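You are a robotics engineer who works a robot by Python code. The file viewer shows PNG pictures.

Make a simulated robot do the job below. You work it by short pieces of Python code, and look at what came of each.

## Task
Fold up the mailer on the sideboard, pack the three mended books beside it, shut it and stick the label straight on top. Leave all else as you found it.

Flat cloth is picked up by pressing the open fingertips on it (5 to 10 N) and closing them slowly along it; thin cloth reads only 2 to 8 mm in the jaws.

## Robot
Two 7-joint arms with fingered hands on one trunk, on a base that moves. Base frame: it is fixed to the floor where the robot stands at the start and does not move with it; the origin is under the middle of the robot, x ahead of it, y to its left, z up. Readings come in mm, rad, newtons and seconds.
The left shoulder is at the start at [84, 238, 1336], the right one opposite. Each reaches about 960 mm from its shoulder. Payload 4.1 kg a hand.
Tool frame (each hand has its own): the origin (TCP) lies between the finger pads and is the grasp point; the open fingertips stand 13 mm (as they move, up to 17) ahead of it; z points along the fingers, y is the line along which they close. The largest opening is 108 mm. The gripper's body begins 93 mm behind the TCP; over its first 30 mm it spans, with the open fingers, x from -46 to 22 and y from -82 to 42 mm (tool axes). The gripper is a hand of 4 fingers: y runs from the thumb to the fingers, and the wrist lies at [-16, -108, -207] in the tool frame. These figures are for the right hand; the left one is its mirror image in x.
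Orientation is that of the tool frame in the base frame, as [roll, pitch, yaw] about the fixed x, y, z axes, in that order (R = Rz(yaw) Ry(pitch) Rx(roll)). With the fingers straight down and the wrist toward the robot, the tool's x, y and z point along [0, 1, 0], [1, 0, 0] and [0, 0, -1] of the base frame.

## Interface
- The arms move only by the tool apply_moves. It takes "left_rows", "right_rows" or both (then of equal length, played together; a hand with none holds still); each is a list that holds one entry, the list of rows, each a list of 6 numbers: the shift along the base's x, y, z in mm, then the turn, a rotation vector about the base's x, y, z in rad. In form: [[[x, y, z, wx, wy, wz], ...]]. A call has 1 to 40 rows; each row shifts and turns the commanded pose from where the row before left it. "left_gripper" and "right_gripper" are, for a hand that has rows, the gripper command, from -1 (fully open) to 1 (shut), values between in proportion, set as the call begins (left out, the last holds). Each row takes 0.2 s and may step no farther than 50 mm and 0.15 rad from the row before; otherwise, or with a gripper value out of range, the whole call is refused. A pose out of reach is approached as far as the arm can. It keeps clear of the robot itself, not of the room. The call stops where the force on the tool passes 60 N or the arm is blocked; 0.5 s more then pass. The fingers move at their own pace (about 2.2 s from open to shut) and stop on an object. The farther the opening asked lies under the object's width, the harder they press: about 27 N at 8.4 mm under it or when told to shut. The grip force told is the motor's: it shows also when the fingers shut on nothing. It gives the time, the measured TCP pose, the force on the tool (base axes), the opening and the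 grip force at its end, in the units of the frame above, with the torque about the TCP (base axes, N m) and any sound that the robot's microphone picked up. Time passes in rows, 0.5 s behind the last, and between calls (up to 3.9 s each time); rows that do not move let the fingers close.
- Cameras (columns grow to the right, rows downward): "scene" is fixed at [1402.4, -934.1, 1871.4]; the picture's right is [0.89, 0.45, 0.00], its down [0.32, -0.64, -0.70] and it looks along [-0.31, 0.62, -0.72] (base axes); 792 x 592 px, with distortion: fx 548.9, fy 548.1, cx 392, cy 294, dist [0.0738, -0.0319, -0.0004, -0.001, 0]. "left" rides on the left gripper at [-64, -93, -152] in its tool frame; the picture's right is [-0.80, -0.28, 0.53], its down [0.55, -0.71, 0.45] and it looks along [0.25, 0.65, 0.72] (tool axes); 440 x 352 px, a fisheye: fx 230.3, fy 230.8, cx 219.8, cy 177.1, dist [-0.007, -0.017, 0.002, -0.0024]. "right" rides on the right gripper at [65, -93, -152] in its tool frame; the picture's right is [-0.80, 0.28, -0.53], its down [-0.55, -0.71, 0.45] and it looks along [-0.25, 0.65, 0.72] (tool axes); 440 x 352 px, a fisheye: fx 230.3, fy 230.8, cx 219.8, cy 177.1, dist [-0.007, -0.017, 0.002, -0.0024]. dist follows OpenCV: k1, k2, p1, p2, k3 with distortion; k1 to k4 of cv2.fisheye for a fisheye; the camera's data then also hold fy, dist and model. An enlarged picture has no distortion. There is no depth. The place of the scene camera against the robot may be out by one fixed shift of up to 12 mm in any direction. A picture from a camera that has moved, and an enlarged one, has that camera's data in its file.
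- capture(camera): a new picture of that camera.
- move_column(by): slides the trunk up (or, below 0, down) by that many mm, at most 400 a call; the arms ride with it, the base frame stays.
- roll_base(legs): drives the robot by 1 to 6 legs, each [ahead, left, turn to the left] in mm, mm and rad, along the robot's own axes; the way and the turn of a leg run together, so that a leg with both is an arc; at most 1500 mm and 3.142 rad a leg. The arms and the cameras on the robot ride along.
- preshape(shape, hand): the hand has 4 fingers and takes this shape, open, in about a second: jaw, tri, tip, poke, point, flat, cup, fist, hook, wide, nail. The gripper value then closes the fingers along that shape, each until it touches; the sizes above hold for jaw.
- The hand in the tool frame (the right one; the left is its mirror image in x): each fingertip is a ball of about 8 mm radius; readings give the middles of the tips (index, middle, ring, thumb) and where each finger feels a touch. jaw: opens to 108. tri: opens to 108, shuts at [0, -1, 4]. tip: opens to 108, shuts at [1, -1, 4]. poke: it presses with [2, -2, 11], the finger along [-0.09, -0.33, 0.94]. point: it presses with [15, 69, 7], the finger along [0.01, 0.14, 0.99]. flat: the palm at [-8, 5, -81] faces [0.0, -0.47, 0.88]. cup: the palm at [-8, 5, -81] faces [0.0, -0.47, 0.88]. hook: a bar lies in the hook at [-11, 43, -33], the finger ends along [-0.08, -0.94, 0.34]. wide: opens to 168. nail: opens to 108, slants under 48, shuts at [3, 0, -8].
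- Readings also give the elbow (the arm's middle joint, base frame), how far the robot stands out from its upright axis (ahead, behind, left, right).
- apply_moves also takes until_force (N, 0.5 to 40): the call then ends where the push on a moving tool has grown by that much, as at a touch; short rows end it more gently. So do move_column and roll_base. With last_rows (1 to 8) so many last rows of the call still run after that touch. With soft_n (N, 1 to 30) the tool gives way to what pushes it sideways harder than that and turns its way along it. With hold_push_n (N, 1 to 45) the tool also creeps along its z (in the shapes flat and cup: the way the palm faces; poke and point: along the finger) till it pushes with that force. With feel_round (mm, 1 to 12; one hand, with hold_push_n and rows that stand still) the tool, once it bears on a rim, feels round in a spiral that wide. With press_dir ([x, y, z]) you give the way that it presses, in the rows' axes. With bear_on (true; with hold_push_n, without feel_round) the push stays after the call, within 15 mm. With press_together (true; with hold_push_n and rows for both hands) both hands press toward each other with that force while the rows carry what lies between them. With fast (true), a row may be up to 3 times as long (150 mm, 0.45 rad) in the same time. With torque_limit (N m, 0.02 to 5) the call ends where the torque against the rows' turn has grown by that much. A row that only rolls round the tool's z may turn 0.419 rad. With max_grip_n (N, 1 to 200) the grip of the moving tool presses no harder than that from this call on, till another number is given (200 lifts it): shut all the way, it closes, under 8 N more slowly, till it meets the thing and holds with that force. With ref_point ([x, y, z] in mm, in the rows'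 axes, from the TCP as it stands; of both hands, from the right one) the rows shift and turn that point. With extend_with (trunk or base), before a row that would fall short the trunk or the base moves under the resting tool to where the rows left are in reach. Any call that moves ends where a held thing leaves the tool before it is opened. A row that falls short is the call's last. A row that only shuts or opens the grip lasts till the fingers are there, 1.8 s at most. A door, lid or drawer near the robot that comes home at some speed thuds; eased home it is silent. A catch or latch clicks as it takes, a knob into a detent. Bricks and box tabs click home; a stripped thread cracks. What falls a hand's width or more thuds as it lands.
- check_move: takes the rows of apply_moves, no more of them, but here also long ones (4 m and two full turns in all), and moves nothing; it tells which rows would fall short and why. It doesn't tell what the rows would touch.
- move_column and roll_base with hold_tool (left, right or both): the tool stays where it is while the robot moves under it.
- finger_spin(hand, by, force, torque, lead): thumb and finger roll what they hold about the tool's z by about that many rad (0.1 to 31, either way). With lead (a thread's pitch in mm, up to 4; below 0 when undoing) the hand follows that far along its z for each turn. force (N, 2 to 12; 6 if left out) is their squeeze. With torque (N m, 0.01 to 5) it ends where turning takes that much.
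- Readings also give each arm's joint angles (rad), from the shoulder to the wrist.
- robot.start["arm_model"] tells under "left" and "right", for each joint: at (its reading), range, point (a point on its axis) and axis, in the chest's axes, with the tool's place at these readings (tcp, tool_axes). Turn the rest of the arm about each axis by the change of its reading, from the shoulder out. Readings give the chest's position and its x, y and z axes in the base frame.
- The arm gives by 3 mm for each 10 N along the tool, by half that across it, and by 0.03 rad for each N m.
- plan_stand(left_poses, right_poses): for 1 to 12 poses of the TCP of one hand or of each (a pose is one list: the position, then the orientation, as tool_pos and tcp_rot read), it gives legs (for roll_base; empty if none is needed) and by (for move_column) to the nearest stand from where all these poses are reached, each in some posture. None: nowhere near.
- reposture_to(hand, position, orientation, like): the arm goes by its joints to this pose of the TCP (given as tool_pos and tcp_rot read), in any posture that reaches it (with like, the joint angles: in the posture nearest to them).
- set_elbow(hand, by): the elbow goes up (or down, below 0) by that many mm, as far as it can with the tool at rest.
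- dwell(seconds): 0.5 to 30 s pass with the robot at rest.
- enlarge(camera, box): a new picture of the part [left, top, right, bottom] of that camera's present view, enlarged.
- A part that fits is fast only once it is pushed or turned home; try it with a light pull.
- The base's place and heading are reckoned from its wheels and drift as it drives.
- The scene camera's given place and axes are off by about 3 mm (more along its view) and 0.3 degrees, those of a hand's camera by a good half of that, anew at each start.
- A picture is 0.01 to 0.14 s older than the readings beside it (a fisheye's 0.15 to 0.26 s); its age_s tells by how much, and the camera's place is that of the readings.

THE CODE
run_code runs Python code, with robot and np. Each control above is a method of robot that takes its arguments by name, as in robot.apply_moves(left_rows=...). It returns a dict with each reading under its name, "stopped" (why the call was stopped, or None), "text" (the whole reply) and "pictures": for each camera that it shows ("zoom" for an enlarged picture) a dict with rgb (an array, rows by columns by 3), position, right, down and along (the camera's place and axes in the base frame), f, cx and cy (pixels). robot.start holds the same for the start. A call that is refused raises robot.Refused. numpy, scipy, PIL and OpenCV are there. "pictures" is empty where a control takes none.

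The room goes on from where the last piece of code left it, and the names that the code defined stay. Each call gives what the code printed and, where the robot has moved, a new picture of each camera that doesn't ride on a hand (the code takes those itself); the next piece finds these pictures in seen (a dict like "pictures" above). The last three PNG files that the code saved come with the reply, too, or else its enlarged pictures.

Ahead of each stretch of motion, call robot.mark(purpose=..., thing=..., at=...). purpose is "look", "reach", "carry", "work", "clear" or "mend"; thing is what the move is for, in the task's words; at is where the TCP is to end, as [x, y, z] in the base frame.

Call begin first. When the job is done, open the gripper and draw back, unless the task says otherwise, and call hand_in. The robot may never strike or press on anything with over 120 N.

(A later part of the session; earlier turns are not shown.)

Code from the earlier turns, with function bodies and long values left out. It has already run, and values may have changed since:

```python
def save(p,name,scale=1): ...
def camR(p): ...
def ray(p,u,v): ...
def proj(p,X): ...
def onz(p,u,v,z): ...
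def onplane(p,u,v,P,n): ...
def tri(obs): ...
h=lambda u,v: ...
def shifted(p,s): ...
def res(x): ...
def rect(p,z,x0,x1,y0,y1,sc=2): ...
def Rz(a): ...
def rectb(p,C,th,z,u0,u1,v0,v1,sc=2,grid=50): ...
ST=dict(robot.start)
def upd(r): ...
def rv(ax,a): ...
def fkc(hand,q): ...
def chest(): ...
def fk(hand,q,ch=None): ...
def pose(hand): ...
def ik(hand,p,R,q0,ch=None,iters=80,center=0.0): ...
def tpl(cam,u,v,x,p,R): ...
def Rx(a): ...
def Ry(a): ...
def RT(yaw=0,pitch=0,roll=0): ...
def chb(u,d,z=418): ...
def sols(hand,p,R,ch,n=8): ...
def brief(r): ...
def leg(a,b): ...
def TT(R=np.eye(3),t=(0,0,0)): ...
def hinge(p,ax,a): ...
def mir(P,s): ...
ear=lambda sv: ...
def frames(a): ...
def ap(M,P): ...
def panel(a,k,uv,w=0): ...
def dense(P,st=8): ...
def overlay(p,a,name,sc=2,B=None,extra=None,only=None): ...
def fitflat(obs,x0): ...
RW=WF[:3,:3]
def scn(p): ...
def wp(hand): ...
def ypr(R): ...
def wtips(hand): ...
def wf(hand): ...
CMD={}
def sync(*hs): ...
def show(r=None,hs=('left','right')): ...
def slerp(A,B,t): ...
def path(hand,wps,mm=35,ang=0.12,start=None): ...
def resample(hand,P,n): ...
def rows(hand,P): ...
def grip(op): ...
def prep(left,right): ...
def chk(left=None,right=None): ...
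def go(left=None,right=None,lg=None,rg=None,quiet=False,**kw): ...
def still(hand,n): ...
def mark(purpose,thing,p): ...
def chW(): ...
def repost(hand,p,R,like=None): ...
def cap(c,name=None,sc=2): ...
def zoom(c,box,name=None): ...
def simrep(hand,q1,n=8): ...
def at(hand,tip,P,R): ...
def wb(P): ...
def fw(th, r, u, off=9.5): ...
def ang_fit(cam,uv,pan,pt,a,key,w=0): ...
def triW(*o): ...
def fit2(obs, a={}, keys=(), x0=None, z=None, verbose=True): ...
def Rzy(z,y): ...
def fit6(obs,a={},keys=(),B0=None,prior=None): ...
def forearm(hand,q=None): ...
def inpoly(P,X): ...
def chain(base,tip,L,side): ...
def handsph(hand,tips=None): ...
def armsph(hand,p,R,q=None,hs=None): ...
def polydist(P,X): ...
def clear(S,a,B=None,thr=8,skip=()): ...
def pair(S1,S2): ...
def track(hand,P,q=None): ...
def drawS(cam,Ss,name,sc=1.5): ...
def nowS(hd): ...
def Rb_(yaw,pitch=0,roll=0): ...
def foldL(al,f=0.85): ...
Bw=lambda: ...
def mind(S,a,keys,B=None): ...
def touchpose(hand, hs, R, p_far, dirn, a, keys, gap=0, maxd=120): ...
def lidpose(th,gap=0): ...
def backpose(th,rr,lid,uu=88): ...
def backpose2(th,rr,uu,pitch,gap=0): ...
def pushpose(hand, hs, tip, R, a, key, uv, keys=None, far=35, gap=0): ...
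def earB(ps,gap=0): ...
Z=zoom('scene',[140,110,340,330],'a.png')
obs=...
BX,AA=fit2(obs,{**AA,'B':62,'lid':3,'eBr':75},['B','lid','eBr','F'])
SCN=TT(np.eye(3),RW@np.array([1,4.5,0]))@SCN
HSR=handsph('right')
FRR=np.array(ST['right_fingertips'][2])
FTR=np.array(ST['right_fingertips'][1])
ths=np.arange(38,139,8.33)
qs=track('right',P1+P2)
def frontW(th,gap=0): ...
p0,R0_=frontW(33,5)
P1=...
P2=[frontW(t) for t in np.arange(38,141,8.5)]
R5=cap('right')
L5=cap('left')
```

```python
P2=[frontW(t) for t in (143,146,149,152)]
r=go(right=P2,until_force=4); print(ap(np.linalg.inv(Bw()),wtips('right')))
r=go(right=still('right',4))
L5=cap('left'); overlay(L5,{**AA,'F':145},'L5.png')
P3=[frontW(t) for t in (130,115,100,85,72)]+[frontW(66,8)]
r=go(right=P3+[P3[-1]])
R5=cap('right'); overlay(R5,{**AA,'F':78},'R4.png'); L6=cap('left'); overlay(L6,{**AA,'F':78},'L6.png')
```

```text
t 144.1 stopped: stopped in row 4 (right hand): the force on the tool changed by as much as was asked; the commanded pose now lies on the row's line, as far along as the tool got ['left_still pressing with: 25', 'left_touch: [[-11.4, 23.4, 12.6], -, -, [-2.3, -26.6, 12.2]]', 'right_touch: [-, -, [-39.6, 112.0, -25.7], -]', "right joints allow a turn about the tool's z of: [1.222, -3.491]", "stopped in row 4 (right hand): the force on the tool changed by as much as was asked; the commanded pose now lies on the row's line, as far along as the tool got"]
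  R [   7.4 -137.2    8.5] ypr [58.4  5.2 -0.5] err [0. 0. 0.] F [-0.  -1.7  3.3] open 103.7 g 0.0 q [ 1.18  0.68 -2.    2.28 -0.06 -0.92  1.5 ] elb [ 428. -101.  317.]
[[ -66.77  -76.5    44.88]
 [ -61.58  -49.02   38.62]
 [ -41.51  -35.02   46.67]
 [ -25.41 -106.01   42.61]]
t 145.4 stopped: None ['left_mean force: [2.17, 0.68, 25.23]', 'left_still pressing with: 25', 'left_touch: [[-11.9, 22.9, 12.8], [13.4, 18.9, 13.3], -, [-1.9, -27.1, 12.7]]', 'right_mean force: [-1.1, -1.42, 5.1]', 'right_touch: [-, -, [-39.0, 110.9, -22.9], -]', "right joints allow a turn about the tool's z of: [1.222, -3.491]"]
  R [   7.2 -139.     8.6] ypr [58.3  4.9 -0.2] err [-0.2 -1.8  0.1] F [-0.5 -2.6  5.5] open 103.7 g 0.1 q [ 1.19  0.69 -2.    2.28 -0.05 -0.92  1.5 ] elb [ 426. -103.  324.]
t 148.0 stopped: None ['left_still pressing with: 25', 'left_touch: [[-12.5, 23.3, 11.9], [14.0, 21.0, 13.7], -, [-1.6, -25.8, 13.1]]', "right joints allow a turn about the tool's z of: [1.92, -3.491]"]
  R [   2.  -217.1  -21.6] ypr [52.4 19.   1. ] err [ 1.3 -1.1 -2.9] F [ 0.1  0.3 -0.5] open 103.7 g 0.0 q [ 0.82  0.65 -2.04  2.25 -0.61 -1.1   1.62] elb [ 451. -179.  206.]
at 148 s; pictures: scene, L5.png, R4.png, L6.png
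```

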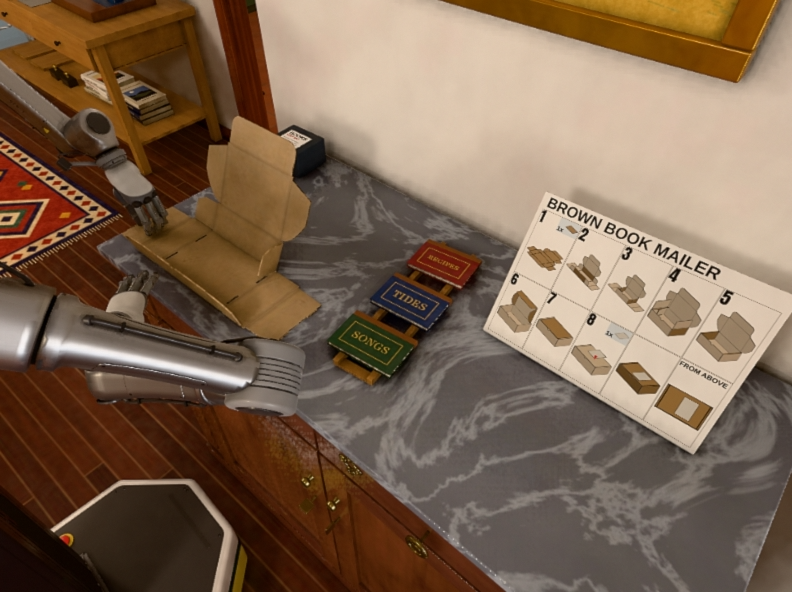

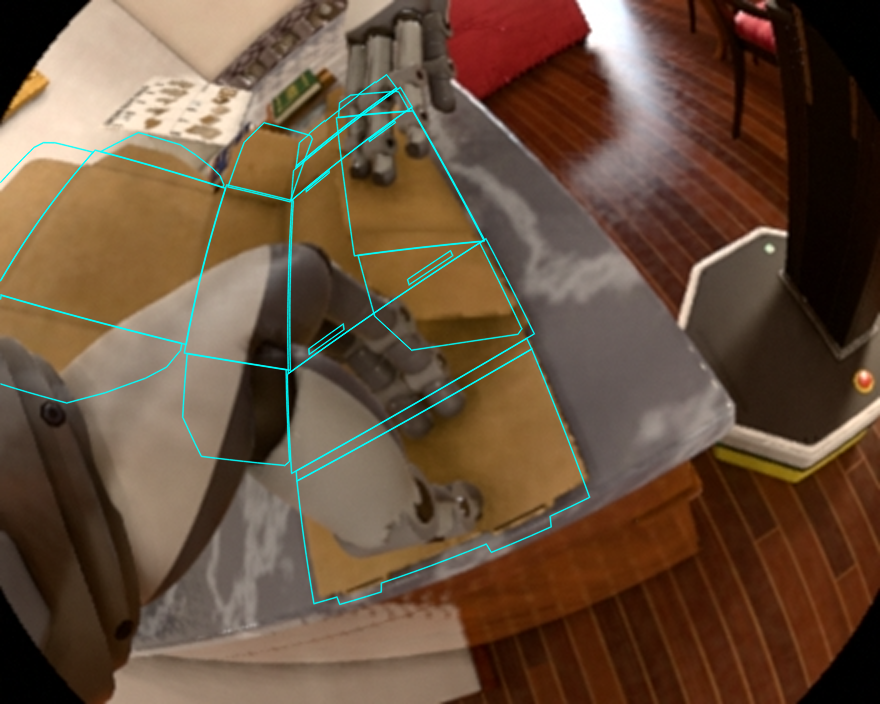

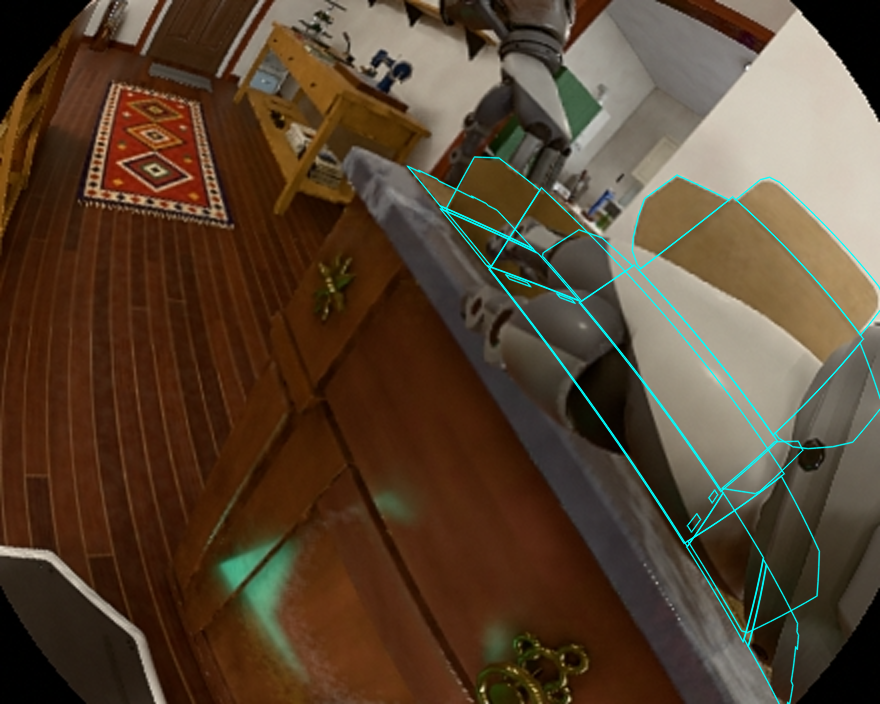

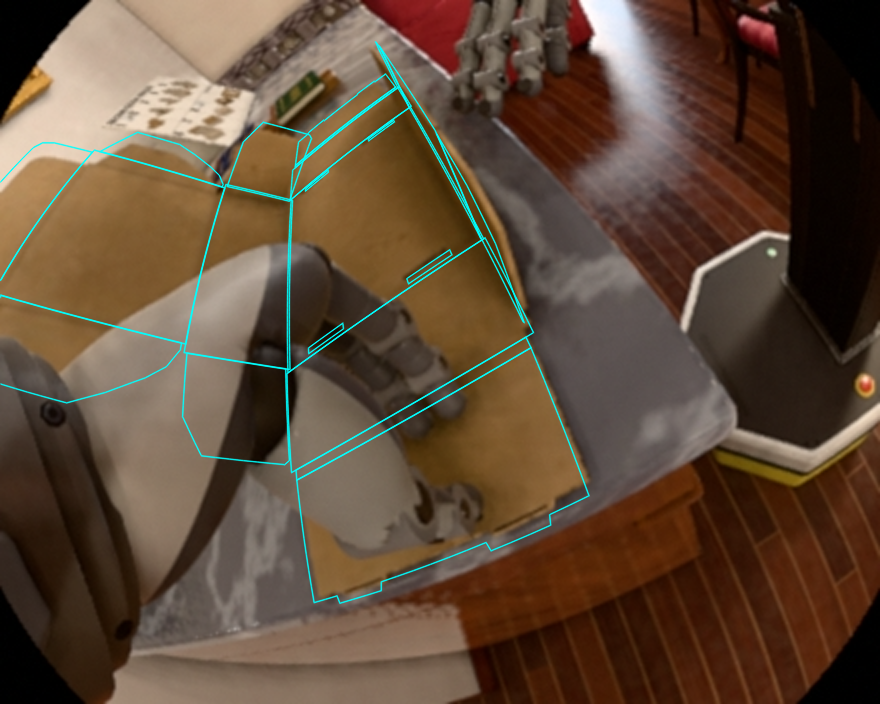

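```python
Z=zoom('scene',[100,110,370,345]); save(Z,'a.png')
```

```text
at 148 s; pictures: a.png
```

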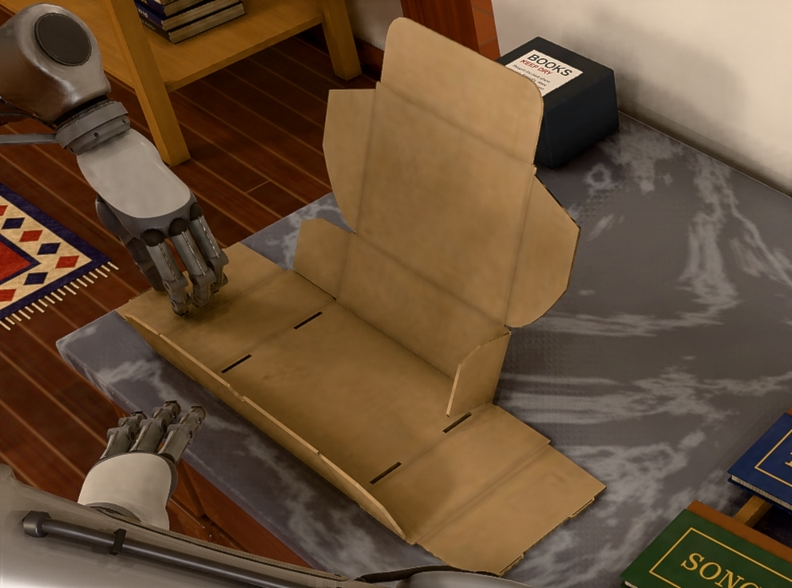

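```python
obs=[(Z,236,363,'base',(-110,-41)),(Z,307,320,'base',(-110,41)),(Z,385,473,'base',(110,-41)),(Z,456,423,'base',(110,41)),(Z,605,486,'base',(268,71.5)),(Z,241,243,'base',(-268,71.5)),(Z,329,90,'Dl',(-170,271)),(Z,580,228,'Dr',(170,271)),(Z,509,330,'B',(110,150)),(Z,319,451,'F',(113.5,-150),-1.5),(Z,247,398,'F',(10,-150),-1.5),(Z,449,414,'eBr',(186,83),-1.5),(Z,459,365,'eBr',(186,132),-1.5)]
BX,AA=fit2(obs,{**AA,'F':75},['B','lid','eBr','F'])
HSR=handsph('right')
def earF(ps,gap=0):
    wall=np.interp(ps,[0,30,70,100,140],[75,81,80,76,70]); a={**AA,'F':wall,'eFr':ps}
    R=Rb_(np.interp(ps,[0,50,90,145],[55,65,85,103]),np.interp(ps,[0,60],[4,-4]))
    return pushpose('right',HSR,FTR,R,a,'eFr',(113.5+np.interp(ps,[0,50,90,145],[42,46,52,66]),-77-np.interp(ps,[0,90,145],[22,17,14])),gap=gap),a
(p0,R0_),_=earF(0,8)
P1=path('right',[(p0+Bw()[:3,:3]@[-70,-22,12],slerp(CMD['right'][1],R0_,.6)),(p0,R0_)])
pss=np.arange(0,146,9.); S2=[earF(t) for t in pss]; P2=[s[0] for s in S2]
qs=track('right',P1+P2)
for (p,R),q,a in zip(P1+P2,qs,[AA]*len(P1)+[s[1] for s in S2]): print(a.get('eFr',0),ap(np.linalg.inv(Bw()),p+R@FTR).round(),q,clear(armsph('right',p,R,q),a,thr=7))
chk(None,P1+P2)
```

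```text
pose [-22.46 -11.06   5.  ] {'B': np.float64(60.1), 'lid': np.float64(6.8), 'eBr': np.float64(76.0), 'F': np.float64(78.2)} res mm [0.8 1.5 0.8 2.2 2.7 2.4 0.9 1.5 0.7 0.2 4.7 2.1 1.8]
0 [ -31. -130.   40.] [ 0.76  0.78 -1.98  2.28 -0.64 -0.98  1.55] 
0 [  -0. -131.   39.] [ 0.73  0.89 -1.94  2.32 -0.62 -0.89  1.48] 
0 [  31. -132.   38.] [ 0.7   1.   -1.9   2.35 -0.59 -0.8   1.43] 
0 [  61. -132.   37.] [ 0.69  1.11 -1.87  2.37 -0.56 -0.7   1.39] 
0 [  92. -133.   37.] [ 0.68  1.22 -1.85  2.38 -0.52 -0.61  1.35] 
0 [ 113. -126.   28.] [ 0.7   1.27 -1.84  2.36 -0.46 -0.53  1.31] 
0 [ 134. -120.   20.] [ 0.73  1.31 -1.84  2.34 -0.38 -0.46  1.26] 
0 [ 156. -113.   12.] [ 0.77  1.35 -1.86  2.31 -0.31 -0.39  1.2 ] tip1-table:5
0.0 [ 156. -105.   14.] [ 0.78  1.35 -1.85  2.31 -0.26 -0.39  1.18] tip2-eFr:-0 f2-eFr:4
9.0 [159. -95.  16.] [ 0.87  1.35 -1.89  2.3  -0.16 -0.35  1.11] tip2-eFr:0 f2-eFr:5
18.0 [160. -84.  18.] [ 0.96  1.35 -1.94  2.3  -0.06 -0.33  1.03] tip2-eFr:-0 f2-eFr:5
27.0 [159. -73.  20.] [ 1.04  1.33 -1.99  2.28  0.05 -0.31  0.96] tip2-eFr:-0 tip1-eFr:4 f2-eFr:6
36.0 [157. -63.  21.] [ 1.13  1.31 -2.03  2.27  0.16 -0.3   0.88] tip2-eFr:-0 tip1-eFr:1 f2-eFr:7
45.0 [153. -55.  22.] [ 1.2   1.28 -2.07  2.27  0.27 -0.3   0.8 ] tip1-eFr:-0 tip2-eFr:2
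54.0 [149. -49.  23.] [ 1.28  1.25 -2.12  2.25  0.4  -0.27  0.7 ] tip1-eFr:0 tip2-eFr:4
63.0 [144. -43.  23.] [ 1.39  1.2  -2.2   2.22  0.55 -0.21  0.56] tip1-eFr:0 tip2-eFr:6
72.0 [138. -37.  24.] [ 1.48  1.14 -2.28  2.17  0.68 -0.13  0.43] tip1-eFr:0
81.0 [131. -33.  25.] [ 1.58  1.07 -2.38  2.13  0.79 -0.04  0.34] tip1-eFr:-0
90.0 [124. -30.  26.] [ 1.67  0.97 -2.49  2.08  0.82  0.08  0.31] tip1-eFr:0
99.0 [115. -27.  28.] [ 1.71  0.91 -2.54  2.04  0.79  0.15  0.34] tip1-eFr:0 tip0-eFr:5
108.0 [106. -26.  29.] [ 1.7   0.89 -2.53  1.96  0.51  0.21  0.59] tip1-eFr:-0 tip0-eFr:3
117.0 [ 96. -27.  30.] [ 1.7   0.86 -2.53  1.91  0.4   0.26  0.69] tip1-eFr:0 tip0-eFr:1
126.0 [ 87. -28.  30.] [ 1.7   0.83 -2.51  1.86  0.29  0.31  0.77] tip0-eFr:0 tip1-eFr:1 f0-eFr:7
135.0 [ 78. -30.  30.] [ 1.68  0.81 -2.49  1.81  0.16  0.35  0.86] tip0-eFr:0 tip1-eFr:4 f0-eFr:7
144.0 [ 70. -33.  29.] [ 1.66  0.8  -2.44  1.76  0.03  0.4   0.96] tip0-eFr:-0 tip1-eFr:6 f0-eFr:7
check 25 rows: every row is in reach
right fingertips at the last pose, as now bent (base frame): [[699.0, -382.0, 1045.0], [689.0, -357.0, 1038.0], [700.0, -334.0, 1043.0], [749.0, -385.0, 1053.0]]
at 148 s; pictures: scene
```

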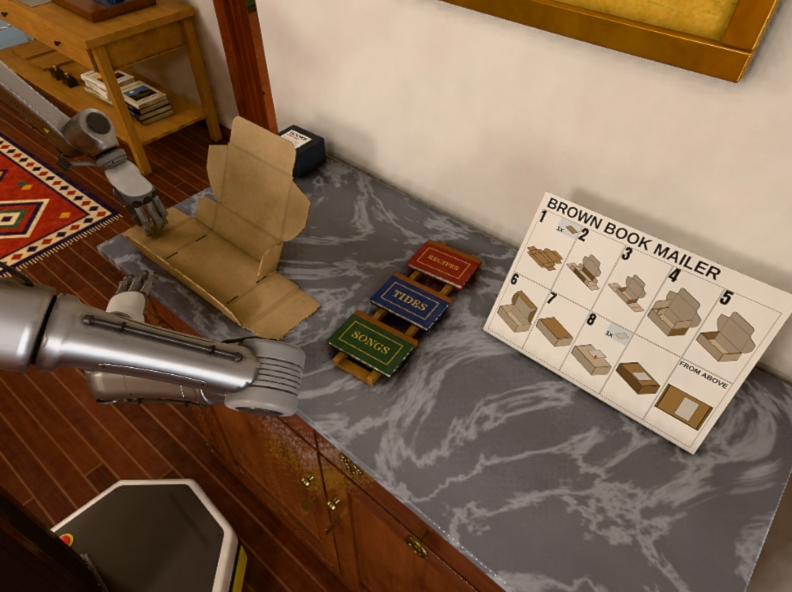

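```python
def earF(ps,gap=0):
    wall=np.interp(ps,[0,30,70,100,140],[78,83,81,77,72]); a={**AA,'F':wall,'eFr':ps}
    R=Rb_(np.interp(ps,[0,50,90,145],[55,65,85,100]),np.interp(ps,[0,60],[2,-4]))
    return pushpose('right',HSR,FTR,R,a,'eFr',(113.5+np.interp(ps,[0,50,90,145],[39,46,52,66]),-77-np.interp(ps,[0,90,145],[24,17,14])),gap=gap)
p0,R0_=earF(0,8)
P1=path('right',[(p0+Bw()[:3,:3]@[-70,-22,12],slerp(CMD['right'][1],R0_,.6)),(p0,R0_)])
P2=[earF(t) for t in np.arange(4,143,9.2)]
mark('work','mailer',P2[-1][0])
r=go(right=P1+P2+[P2[-1]]*3); print(ap(np.linalg.inv(Bw()),wtips('right')))
L5=cap('left'); overlay(L5,{**AA,'F':72,'eFr':142},'L5.png'); zoom('left',[130,30,230,110],'a.png')
```

```text
t 153.9 stopped: None ['left_mean force: [0.46, 0.44, 23.74]', 'left_still pressing with: 25', 'left_touch: [[-11.9, 24.1, 14.0], -, -, [-2.0, -25.8, 12.9]]', 'right_mean force: [0.42, 0.31, 0.09]', 'right_touch: [[16.2, 112.5, -26.6], -, -, -]', "right joints allow a turn about the tool's z of: [2.967, -4.887]"]
  R [170.3 -19.7  15.7] ypr [103.2  -5.2   0.5] err [ 2.6 -1.2 -1.3] F [0.4 1.5 0.1] open 0.0 g 0.2 q [ 1.6   0.87 -2.34  1.76 -0.26  0.37  1.27] elb [ 447. -101.  480.]
[[ 88.51 -52.72  31.62]
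 [ 74.82 -31.1   26.23]
 [ 80.98  -6.32  31.62]
 [138.13 -47.12  40.33]]
at 154 s; pictures: scene, L5.png, a.png
```

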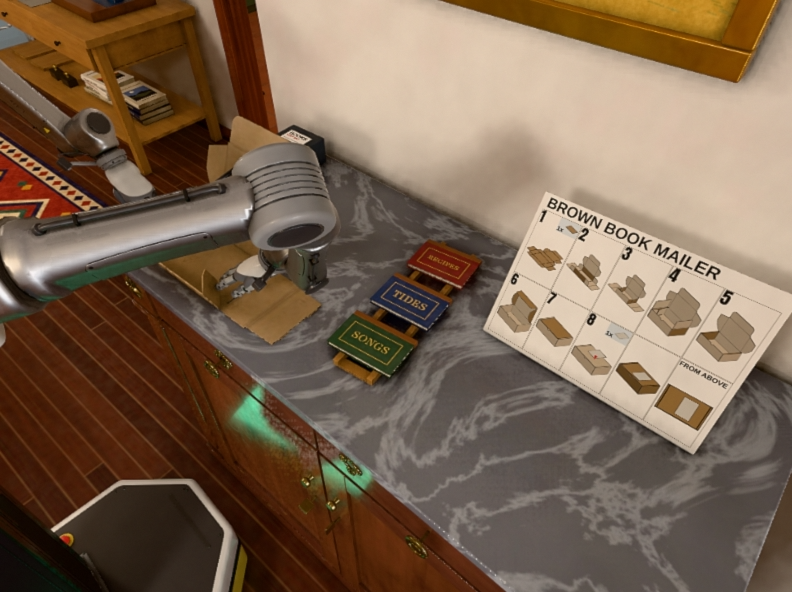

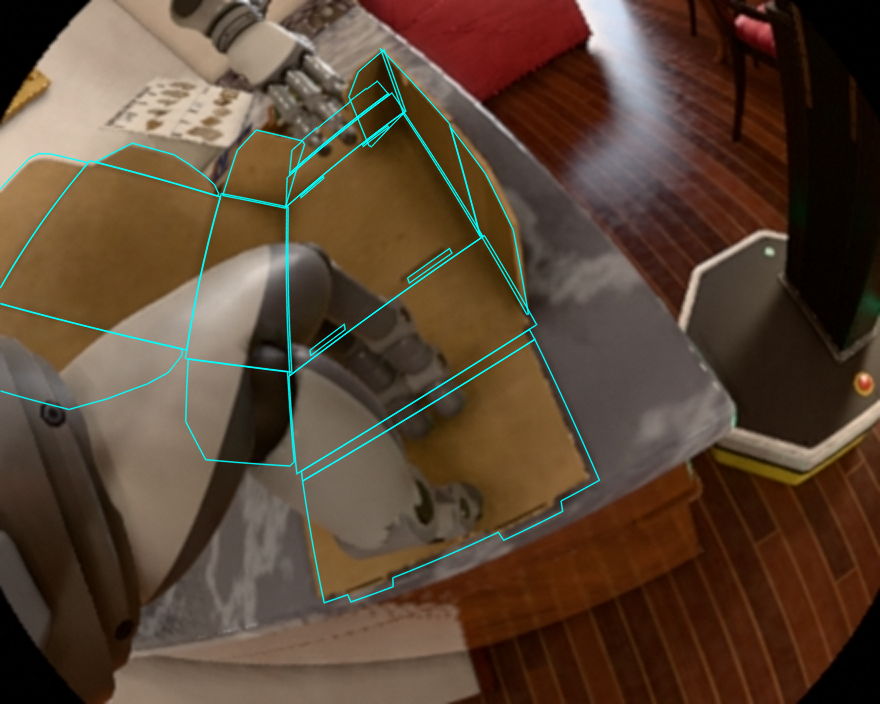

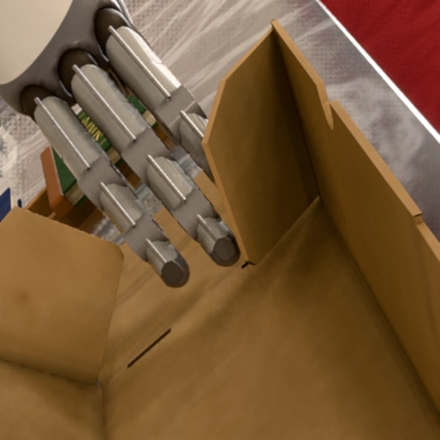

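```python
RRh=Rb_(90,-6); pRh=at('right',FTR,wb((172,0,9)),RRh)
mark('reach','mailer',pRh)
P=[earF(ps,g) for ps,g in[(126,0),(110,0),(94,0),(80,2),(68,6)]]
P+=path('right',[(pRh+[0,0,10],RRh,20)],start=P[-1])
r=go(right=P,quiet=True)
r=go(right=path('right',[(pRh+[0,0,-10],RRh,3)]),until_force=4,quiet=True)
r=go(right=still('right',6),hold_push_n=26,press_dir=[0,0,-1],bear_on=True)
r=go(path('left',[(CMD['left'][0]+[0,0,22],None,11),(CMD['left'][0]+[-35,25,50],None,25)]),quiet=True); sync('left')
r=upd(robot.preshape(shape='flat',hand='left')); show(None,('left',)); print(ST['left_fingertips'])
R5=cap('right'); overlay(R5,{**AA,'F':72,'eFr':76},'R4.png'); L5=cap('left'); overlay(L5,{**AA,'F':72,'eFr':76},'L5.png')
```

```text
t 159.8 stopped: None ['left_mean force: [-0.44, 2.78, 24.67]', 'left_still pressing with: 25', 'left_touch: [[-11.0, 23.2, 12.4], [14.1, 20.4, 13.3], -, [-1.8, -27.1, 13.5]]', 'right_mean force: [6.12, -2.29, 13.45]', 'right_still pressing with: 26', 'right_touch: [[12.1, 104.8, -19.5], [-10.8, 118.0, -20.8], [-36.1, 106.1, -20.8], -]', "right joints allow a turn about the tool's z of: [2.967, -4.887]"]
  R [267.8   2.9 -13. ] ypr [94.1 -3.6 -0.3] err [0. 0. 0.] F [ 7.2 -0.6 19.4] open 0.0 g 0.0 q [ 1.41  1.06 -2.22  1.65 -0.32  0.45  1.22] elb [ 524. -146.  441.]
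  L [-288.8  -32.    53.3] ypr [-82.9  -0.5  -0.1] err [-0.1 -0.6  0.3] F [-0.8  0.2 -1. ] open 103.8 g 0.0 q [ 1.42  1.4  -2.21  1.8  -0.34  0.51  1.25] elb [-529. -242.  487.]
[[-12.9, 98.7, -21.3], [12.2, 113.1, -18.5], [35.0, 99.7, -20.1], [-13.3, 50.2, -25.8]]
at 163 s; pictures: scene, R4.png, L5.png
```

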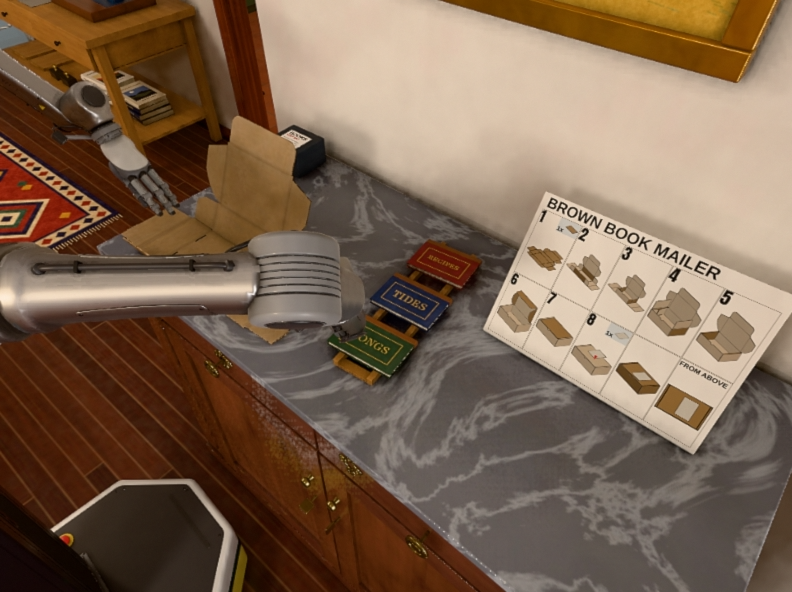

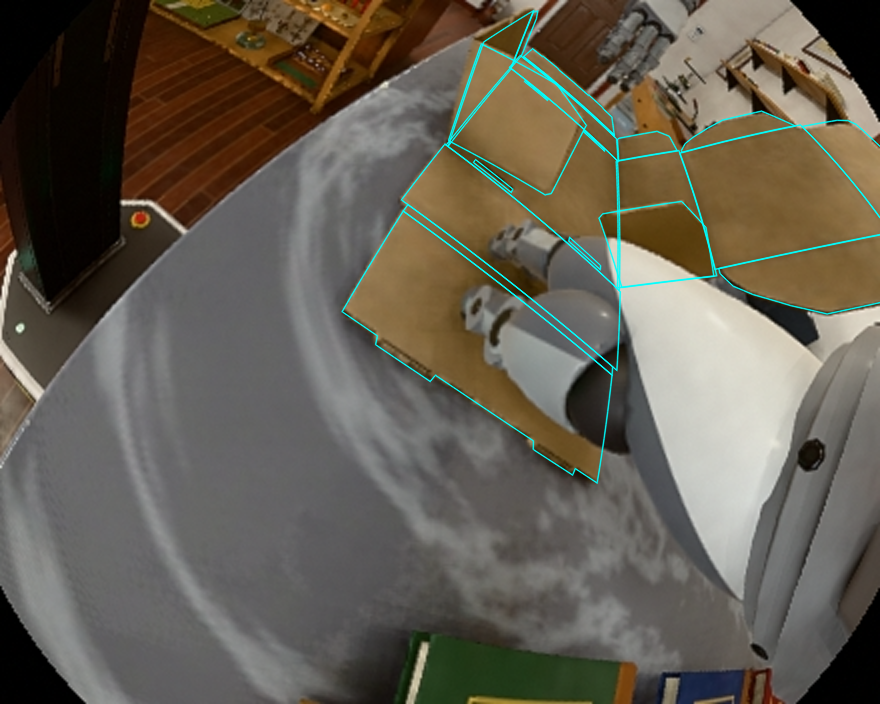

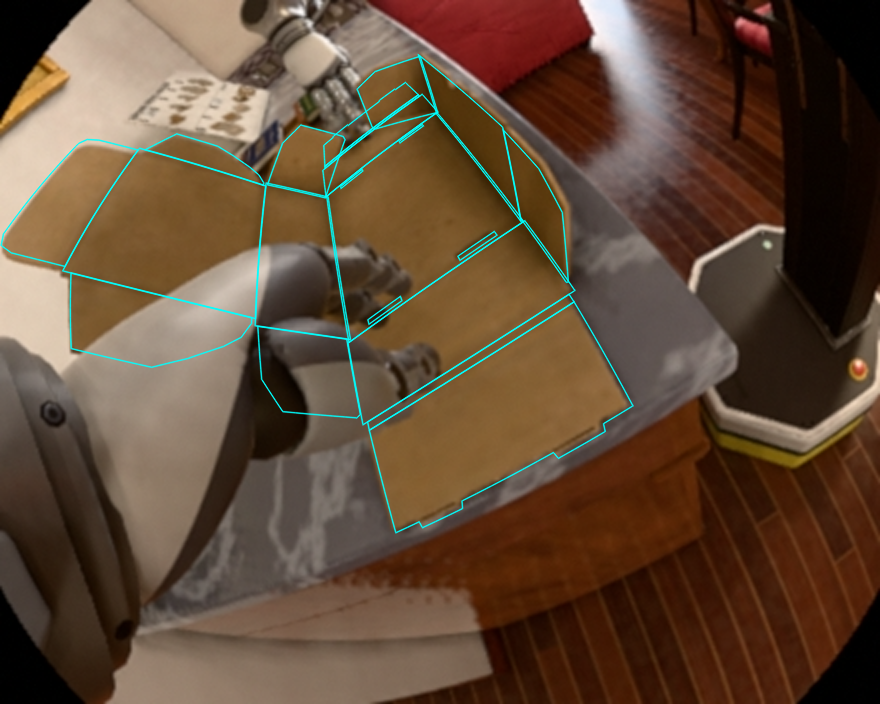

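```python
AA.update(F=70,eFr=76)
FIL=np.array([-12.3,104.5,-26.2]); FTL=np.array([12,114,-21.]); HSL=handsph('left',[[-12.3,104.5,-26.2],[12,114,-21],[36,105,-26.5],[-13.8,53.5,-29.5]])
def earFL(ps,gap=0):
    wall=np.interp(ps,[0,30,70,100,140],[70,84,82,77,72]); a={**AA,'F':wall,'eFl':ps}
    R=Rb_(-np.interp(ps,[0,50,90,145],[55,65,85,100]),np.interp(ps,[0,60],[2,-4]))
    return pushpose('left',HSL,FTL,R,a,'eFl',(-113.5-np.interp(ps,[0,50,90,145],[39,46,52,66]),-77-np.interp(ps,[0,50,90,145],[32,26,15,12])),gap=gap),a
def earBL(ps,gap=0):
    wall=np.interp(ps,[0,25,60,100,140],[60,82,82,76,69]); a={**AA,'B':wall,'eBl':ps,'eFl':76}
    R=Rb_(-np.interp(ps,[0,50,90,140],[92,90,80,66]),np.interp(ps,[0,60],[0,-4]))
    return pushpose('left',HSL,FIL,R,a,'eBl',(-113.5-np.interp(ps,[0,60,140],[50,54,72]),77+np.interp(ps,[0,50,90,140],[38,32,19,16])),gap=gap),a
def test(hand,seq,hs,tip,thr=7,skip=()):
    qs=track(hand,[s[0] for s in seq])
    for ((p,R),a),q in zip(seq,qs): print(ap(np.linalg.inv(Bw()),p+R@tip).round(),q,clear(armsph(hand,p,R,q,hs),a,thr=thr,skip=skip))
(p0,R0_),_=earFL(0,8)
P1=path('left',[(at('left',FTL,wb((-205,-60,62)),Rb_(-75,0)),Rb_(-75,0)),(at('left',FTL,wb((-195,-135,45)),Rb_(-58,2)),Rb_(-58,2)),(p0,R0_,20)])
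S1=[(x,AA) for x in P1]+[earFL(t) for t in np.arange(4,143,9.2)]+[earFL(ps,g) for ps,g in[(126,0),(110,0),(94,0),(80,2),(68,6)]]
(p1,R1_),_=earBL(0,8); A1={**AA,'eFl':76}
P2=path('left',[(at('left',FIL,wb((-212,30,40)),R1_),R1_),(at('left',FIL,wb((-208,110,32)),R1_),R1_),(p1,R1_,22)],start=S1[-1][0])
S2=[(x,A1) for x in P2]+[earBL(t) for t in np.arange(4,143,9.2)]
test('left',S1+S2,HSL,FTL); chk([s[0] for s in S1]); chk([s[0] for s in S1[::2]+S2])
```

```text
ik short [-233.  -63.   14.] 4
  ik short [-225.  -58.   14.] 6
  ik short [-217.  -54.   15.] 9
  ik short [-208.  -50.   14.] 11
  ik short [-223.  -57.   15.] 7
  ik short [-237.  -66.   14.] 3
[-166.   -1.   70.] [ 1.32  1.47 -2.11  1.85 -0.45  0.47  1.34] 
[-178.  -20.   67.] [ 1.22  1.55 -2.02  1.91 -0.54  0.43  1.41] 
[-192.  -40.   65.] [ 1.1   1.62 -1.93  1.97 -0.59  0.39  1.44] 
[-205.  -60.   62.] [ 0.97  1.68 -1.85  2.04 -0.6   0.34  1.43] 
[-202.  -78.   58.] [ 0.85  1.72 -1.79  2.12 -0.6   0.22  1.45] 
[-199.  -97.   54.] [ 0.68  1.74 -1.7   2.21 -0.57  0.1   1.4 ] tip1-eFl:3
[-197. -116.   49.] [ 0.37  1.75 -1.46  2.29 -0.53 -0.02  1.35] 
[-195. -135.   45.] [ 0.04  1.74 -1.19  2.34 -0.59 -0.12  1.41] 
[-181. -130.   36.] [ 0.21  1.69 -1.39  2.36 -0.52 -0.21  1.34] 
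[-167. -124.   26.] [ 0.3   1.63 -1.48  2.37 -0.46 -0.29  1.29] 
[-152. -119.   17.] [ 0.34  1.57 -1.53  2.38 -0.42 -0.36  1.25] 
[-155. -107.   22.] [ 0.41  1.59 -1.57  2.38 -0.35 -0.34  1.21] tip2-eFl:0 f2-eFl:4
[-158.  -95.   25.] [ 0.52  1.6  -1.64  2.37 -0.23 -0.3   1.12] tip2-eFl:0 f2-eFl:5
[-159.  -82.   27.] [ 0.65  1.61 -1.72  2.36 -0.1  -0.28  1.02] tip2-eFl:0 f2-eFl:6
[-158.  -70.   28.] [ 0.78  1.59 -1.81  2.35  0.03 -0.27  0.91] tip2-eFl:0 tip1-eFl:5 f2-eFl:7
[-155.  -60.   28.] [ 0.89  1.58 -1.88  2.35  0.16 -0.27  0.8 ] tip2-eFl:0 tip1-eFl:1 f2-eFl:7
[-151.  -52.   28.] [ 0.98  1.56 -1.94  2.35  0.29 -0.27  0.7 ] tip1-eFl:0 tip2-eFl:2
[-146.  -45.   26.] [ 1.13  1.52 -2.05  2.32  0.5  -0.25  0.5 ] tip1-eFl:-0 tip2-eFl:4
[-141.  -39.   25.] [ 1.25  1.48 -2.13  2.29  0.7  -0.21  0.3 ] tip1-eFl:0 tip2-eFl:6
[-134.  -34.   24.] [ 1.37  1.42 -2.23  2.26  0.92 -0.17  0.08] tip1-eFl:-0
[-126.  -30.   24.] [ 1.52  1.33 -2.35  2.23  1.18 -0.1  -0.15] tip1-eFl:-0
[-118.  -27.   24.] [ 1.67  1.2  -2.53  2.2   1.35  0.02 -0.27] tip1-eFl:0 tip0-eFl:5
[-109.  -25.   26.] [ 1.69  1.16 -2.55  2.19  1.33  0.04 -0.26] tip1-eFl:0 tip0-eFl:3
[-99. -25.  26.] [ 1.7   1.13 -2.55  2.18  1.31  0.04 -0.25] tip0-eFl:-0 tip1-eFl:0
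[-90. -25.  27.] [ 1.71  1.1  -2.55  2.17  1.29  0.05 -0.25] tip0-eFl:0 tip1-eFl:3
[-82. -27.  27.] [ 1.7   1.08 -2.55  2.16  1.14  0.04 -0.12] tip0-eFl:0 tip1-eFl:5
[-73. -29.  27.] [ 1.7   1.05 -2.55  2.16  1.14  0.05 -0.13] tip0-eFl:0
[-88. -26.  27.] [ 1.7   1.09 -2.55  2.17  1.24  0.05 -0.2 ] tip0-eFl:0 tip1-eFl:3
[-103.  -25.   26.] [ 1.69  1.14 -2.55  2.18  1.32  0.04 -0.25] tip1-eFl:0 tip0-eFl:1
[-120.  -28.   24.] [ 1.63  1.24 -2.46  2.21  1.41 -0.04 -0.34] tip1-eFl:-0 tip0-eFl:6
[-134.  -33.   24.] [ 1.25  1.45 -2.01  2.27  1.18 -0.28 -0.18] tip1-eFl:2
[-147.  -41.   25.] [ 1.04  1.52 -1.84  2.33  0.94 -0.32  0.05] tip1-eFl:6
[-157.  -22.   27.] [ 1.18  1.49 -1.91  2.25  1.35 -0.29 -0.34] 
[-167.   -3.   29.] [ 1.2   1.47 -1.83  2.14  1.79 -0.38 -0.76] 
[-178.   16.   31.] [ 1.11  1.44 -1.65  2.01  2.02 -0.52 -1.03] 
[-190.   35.   33.] [ 1.02  1.4  -1.49  1.87  2.12 -0.68 -1.19] 
[-202.   54.   35.] [ 0.96  1.35 -1.35  1.73  2.18 -0.83 -1.32] 
[-200.   81.   32.] [ 0.93  1.28 -1.27  1.63  2.15 -0.9  -1.32] 
[-199.  107.   29.] [ 0.91  1.21 -1.19  1.52  2.12 -0.98 -1.33] tip1-eBl:7
[-198.  134.   27.] [ 0.9   1.13 -1.12  1.39  2.09 -1.06 -1.35] 
[-183.  137.   22.] [ 0.88  1.1  -1.08  1.4   2.04 -1.06 -1.31] 
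[-168.  140.   18.] [ 0.86  1.07 -1.05  1.4   1.99 -1.07 -1.28] 
[-153.  143.   13.] [ 0.85  1.04 -1.02  1.4   1.95 -1.07 -1.24] tip1-table:6
[-154.  128.   22.] [ 0.82  1.08 -1.    1.5   1.92 -1.06 -1.19] f0-eBl:0 tip0-eBl:5
[-155.  111.   28.] [ 0.78  1.13 -0.98  1.6   1.89 -1.04 -1.13] tip0-eBl:0 f0-eBl:0
[-155.   97.   30.] [ 0.76  1.16 -0.96  1.67  1.86 -1.02 -1.08] tip0-eBl:0 f0-eBl:2
[-154.   87.   29.] [ 0.73  1.18 -0.96  1.73  1.83 -1.01 -1.03] tip0-eBl:-0 f0-eBl:4
[-151.   79.   29.] [ 0.72  1.19 -0.95  1.77  1.79 -0.99 -0.99] tip0-eBl:0 f0-eBl:5
[-146.   72.   29.] [ 0.7   1.2  -0.95  1.82  1.76 -0.98 -0.94] tip0-eBl:0 f0-eBl:5
[-142.   65.   27.] [ 0.68  1.22 -0.95  1.88  1.7  -0.95 -0.84] tip0-eBl:-0 tip1-eBl:6 f0-eBl:6
[-136.   58.   26.] [ 0.66  1.23 -0.96  1.94  1.64 -0.91 -0.75] tip0-eBl:0 tip1-eBl:3 f0-eBl:6
[-130.   53.   25.] [ 0.64  1.24 -0.96  1.99  1.58 -0.87 -0.66] tip1-eBl:-0 tip0-eBl:0
[-125.   49.   25.] [ 0.61  1.25 -0.97  2.04  1.51 -0.84 -0.57] tip1-eBl:0 tip0-eBl:4
[-120.   45.   26.] [ 0.59  1.26 -0.97  2.08  1.44 -0.82 -0.47] tip1-eBl:-0 tip0-eBl:7
[-113.   43.   27.] [ 0.57  1.26 -0.97  2.13  1.36 -0.81 -0.36] tip1-eBl:0
[-105.   41.   29.] [ 0.56  1.25 -0.97  2.16  1.27 -0.81 -0.24] tip1-eBl:-0 tip2-eBl:6
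[-96.  41.  31.] [ 0.54  1.23 -0.96  2.2   1.18 -0.82 -0.13] tip1-eBl:-0 tip2-eBl:4
[-86.  42.  32.] [ 0.52  1.21 -0.96  2.22  1.1  -0.84 -0.03] tip1-eBl:0 tip2-eBl:2 tip3-eFl:4 th-eFl:6
[-77.  45.  32.] [ 0.52  1.18 -0.95  2.23  1.03 -0.87  0.05] tip2-eBl:0 tip1-eBl:1 th-eFl:5
check 32 rows: every row is in reach
left fingertips at the last pose, as now bent (base frame): [[463.0, -337.0, 1040.0], [476.0, -311.0, 1035.0], [462.0, -289.0, 1038.0], [414.0, -338.0, 1047.0]]
Traceback (most recent call last):
  File "code70", line 21, in <module>
    test('left',S1+S2,HSL,FTL); chk([s[0] for s in S1]); chk([s[0] for s in S1[::2]+S2])
                                                         ~~~^^^^^^^^^^^^^^^^^^^^^^^^^^^^
  File "code15", line 51, in chk
    PP,a=prep(left,right); r=robot.check_move(**a); print('check',len(list(PP.values())[0]),'rows:',r['text'][:600]); return r
                             ~~~~~~~~~~~~~~~~^^^^^
Refused: the rows must be a list of 1 to 40 entries
at 163 s; pictures: scene
```

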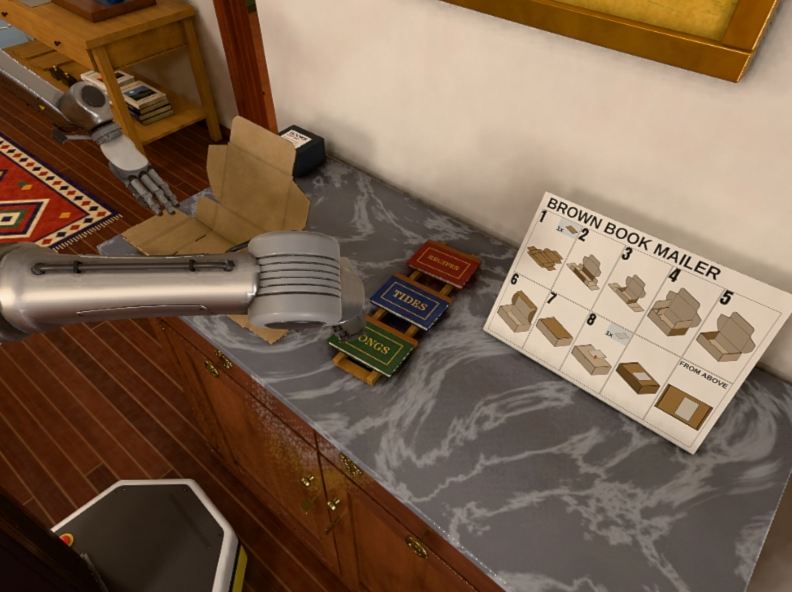

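```python
(p0,R0_),_=earFL(0,8)
P1=path('left',[(at('left',FTL,wb((-214,-60,64)),Rb_(-75,0)),Rb_(-75,0)),(at('left',FTL,wb((-206,-135,45)),Rb_(-58,2)),Rb_(-58,2)),(p0,R0_,20)])
P2=[earFL(t)[0] for t in np.arange(4,143,9.2)]
mark('work','mailer',P2[-1][0])
r=go(P1+P2+[P2[-1]]*3); print(ap(np.linalg.inv(Bw()),wtips('left')))
R5=cap('right'); overlay(R5,{**AA,'eFl':140},'R4.png'); L5=cap('left'); overlay(L5,{**AA,'F':70,'eFl':140},'L5.png')
```

```text
t 169.7 stopped: None ['left_mean force: [-0.44, 0.5, 0.49]', 'left_touch: [[-17.4, 112.8, -25.2], -, -, -]', 'right_mean force: [1.43, -3.69, 26.99]', 'right_still pressing with: 26', 'right_touch: [-, [-11.9, 115.8, -17.9], -, -]', "left joints allow a turn about the tool's z of: [3.665, 0.0]"]
  L [-208.6  -49.9   14. ] ypr [-94.2  -3.6   0.3] err [-0.3  0.4 -0.3] F [-0.7  0.3  0.2] open 103.8 g 0.0 q [ 1.36  1.24 -1.92  2.12  1.83 -0.44 -0.86] elb [-497. -192.  461.]
[[ -87.83  -51.88   32.84]
 [ -73.01  -30.64   27.13]
 [ -78.19   -4.72   33.26]
 [-136.01  -45.78   39.93]]
at 170 s; pictures: scene, R4.png, L5.png
```

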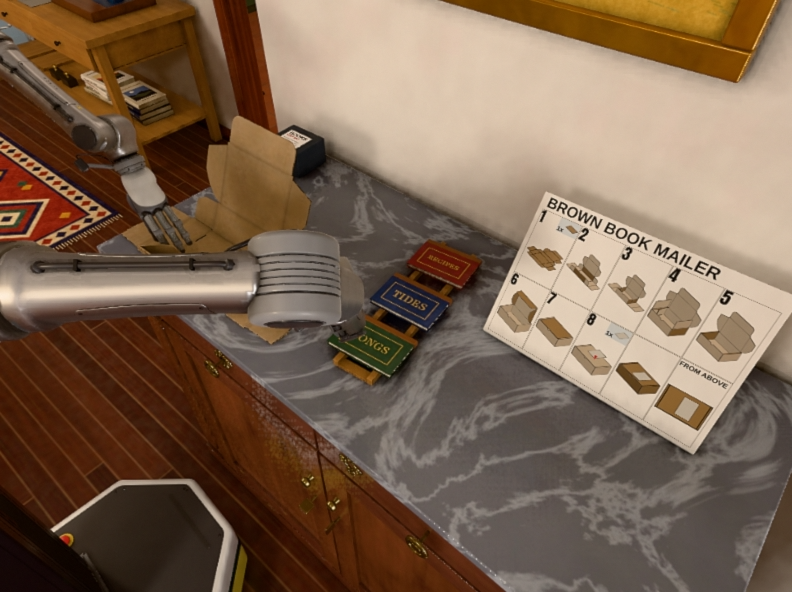

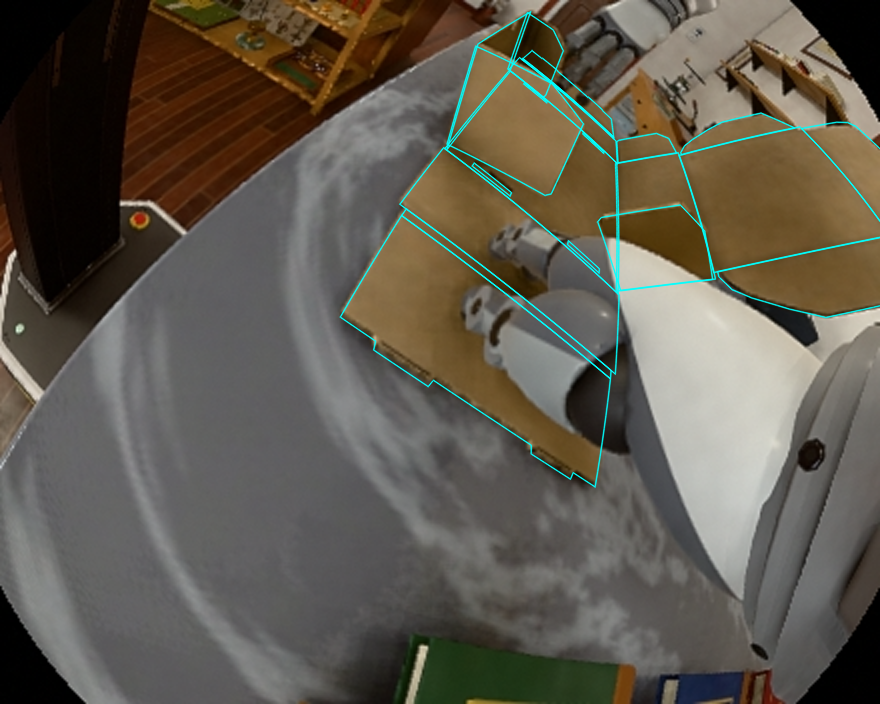

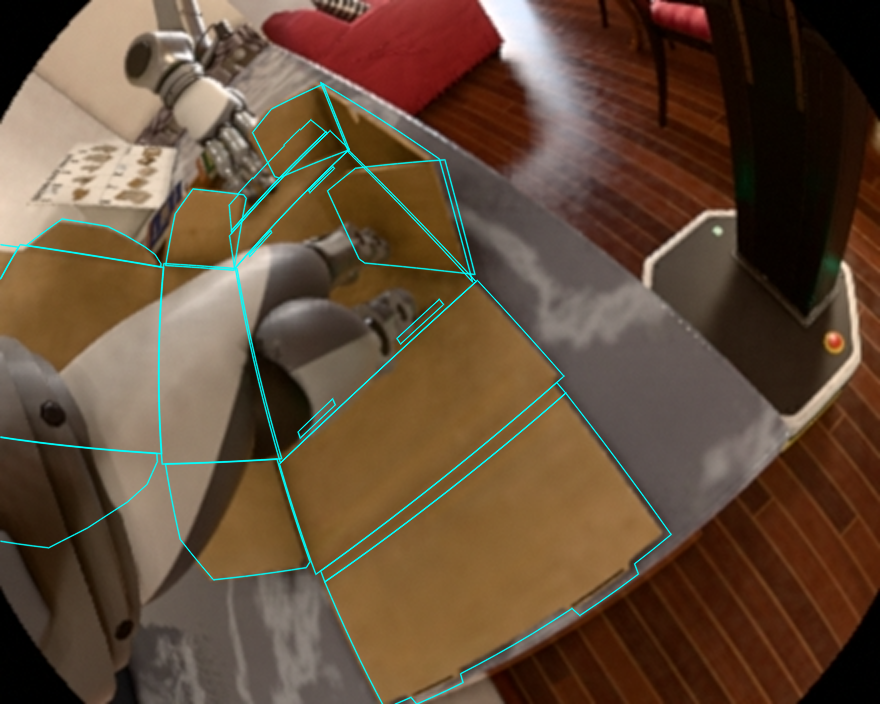

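```python
P0=[earFL(ps,g)[0] for ps,g in[(126,0),(110,0),(94,0),(80,2),(68,6)]]
(p1,R1_),_=earBL(0,8)
P1=path('left',[(at('left',FIL,wb((-214,30,40)),R1_),R1_),(at('left',FIL,wb((-212,110,32)),R1_),R1_),(p1+[0,0,3],R1_,22)],start=P0[-1])
P2=[earBL(t)[0] for t in np.arange(4,143,9.2)]
mark('work','mailer',P2[-1][0])
chk(P0+P1+P2)
r=go(P0+P1+P2+[P2[-1]]*3); print(ap(np.linalg.inv(Bw()),wtips('left')))
AA['eFl']=76
R5=cap('right'); overlay(R5,{**AA,'B':69,'eBl':140},'R4.png'); L5=cap('left'); overlay(L5,{**AA,'B':69,'eBl':140},'L5.png')
```

```text
check 32 rows: every row is in reach
left fingertips at the last pose, as now bent (base frame): [[559.0, -271.0, 1051.0], [564.0, -246.0, 1045.0], [552.0, -224.0, 1051.0], [510.0, -281.0, 1058.0]]
t 177.3 stopped: None ['left_mean force: [-0.71, -0.12, 0.32]', 'left_touch: [-, [16.4, 124.2, -19.9], -, -]', 'right_mean force: [-0.06, -2.14, 26.34]', 'right_still pressing with: 26', 'right_touch: [-, [-11.2, 115.0, -18.2], -, -]', "left joints allow a turn about the tool's z of: [4.014, -0.175]"]
  L [-197.2  -38.2   18.8] ypr [-61.   -3.7   0.2] err [ 1.   1.4 -0.9] F [-0.6 -0.2  0.6] open 0.0 g 0.0 q [ 1.85  0.9  -2.56  2.16  2.64  0.28 -0.94] elb [-372. -114.  561.]
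[[ -74.45   20.43   38.74]
 [ -75.35   44.69   31.51]
 [ -93.63   63.56   37.88]
 [-119.57   -2.44   44.71]]
at 177 s; pictures: scene, R4.png, L5.png
```

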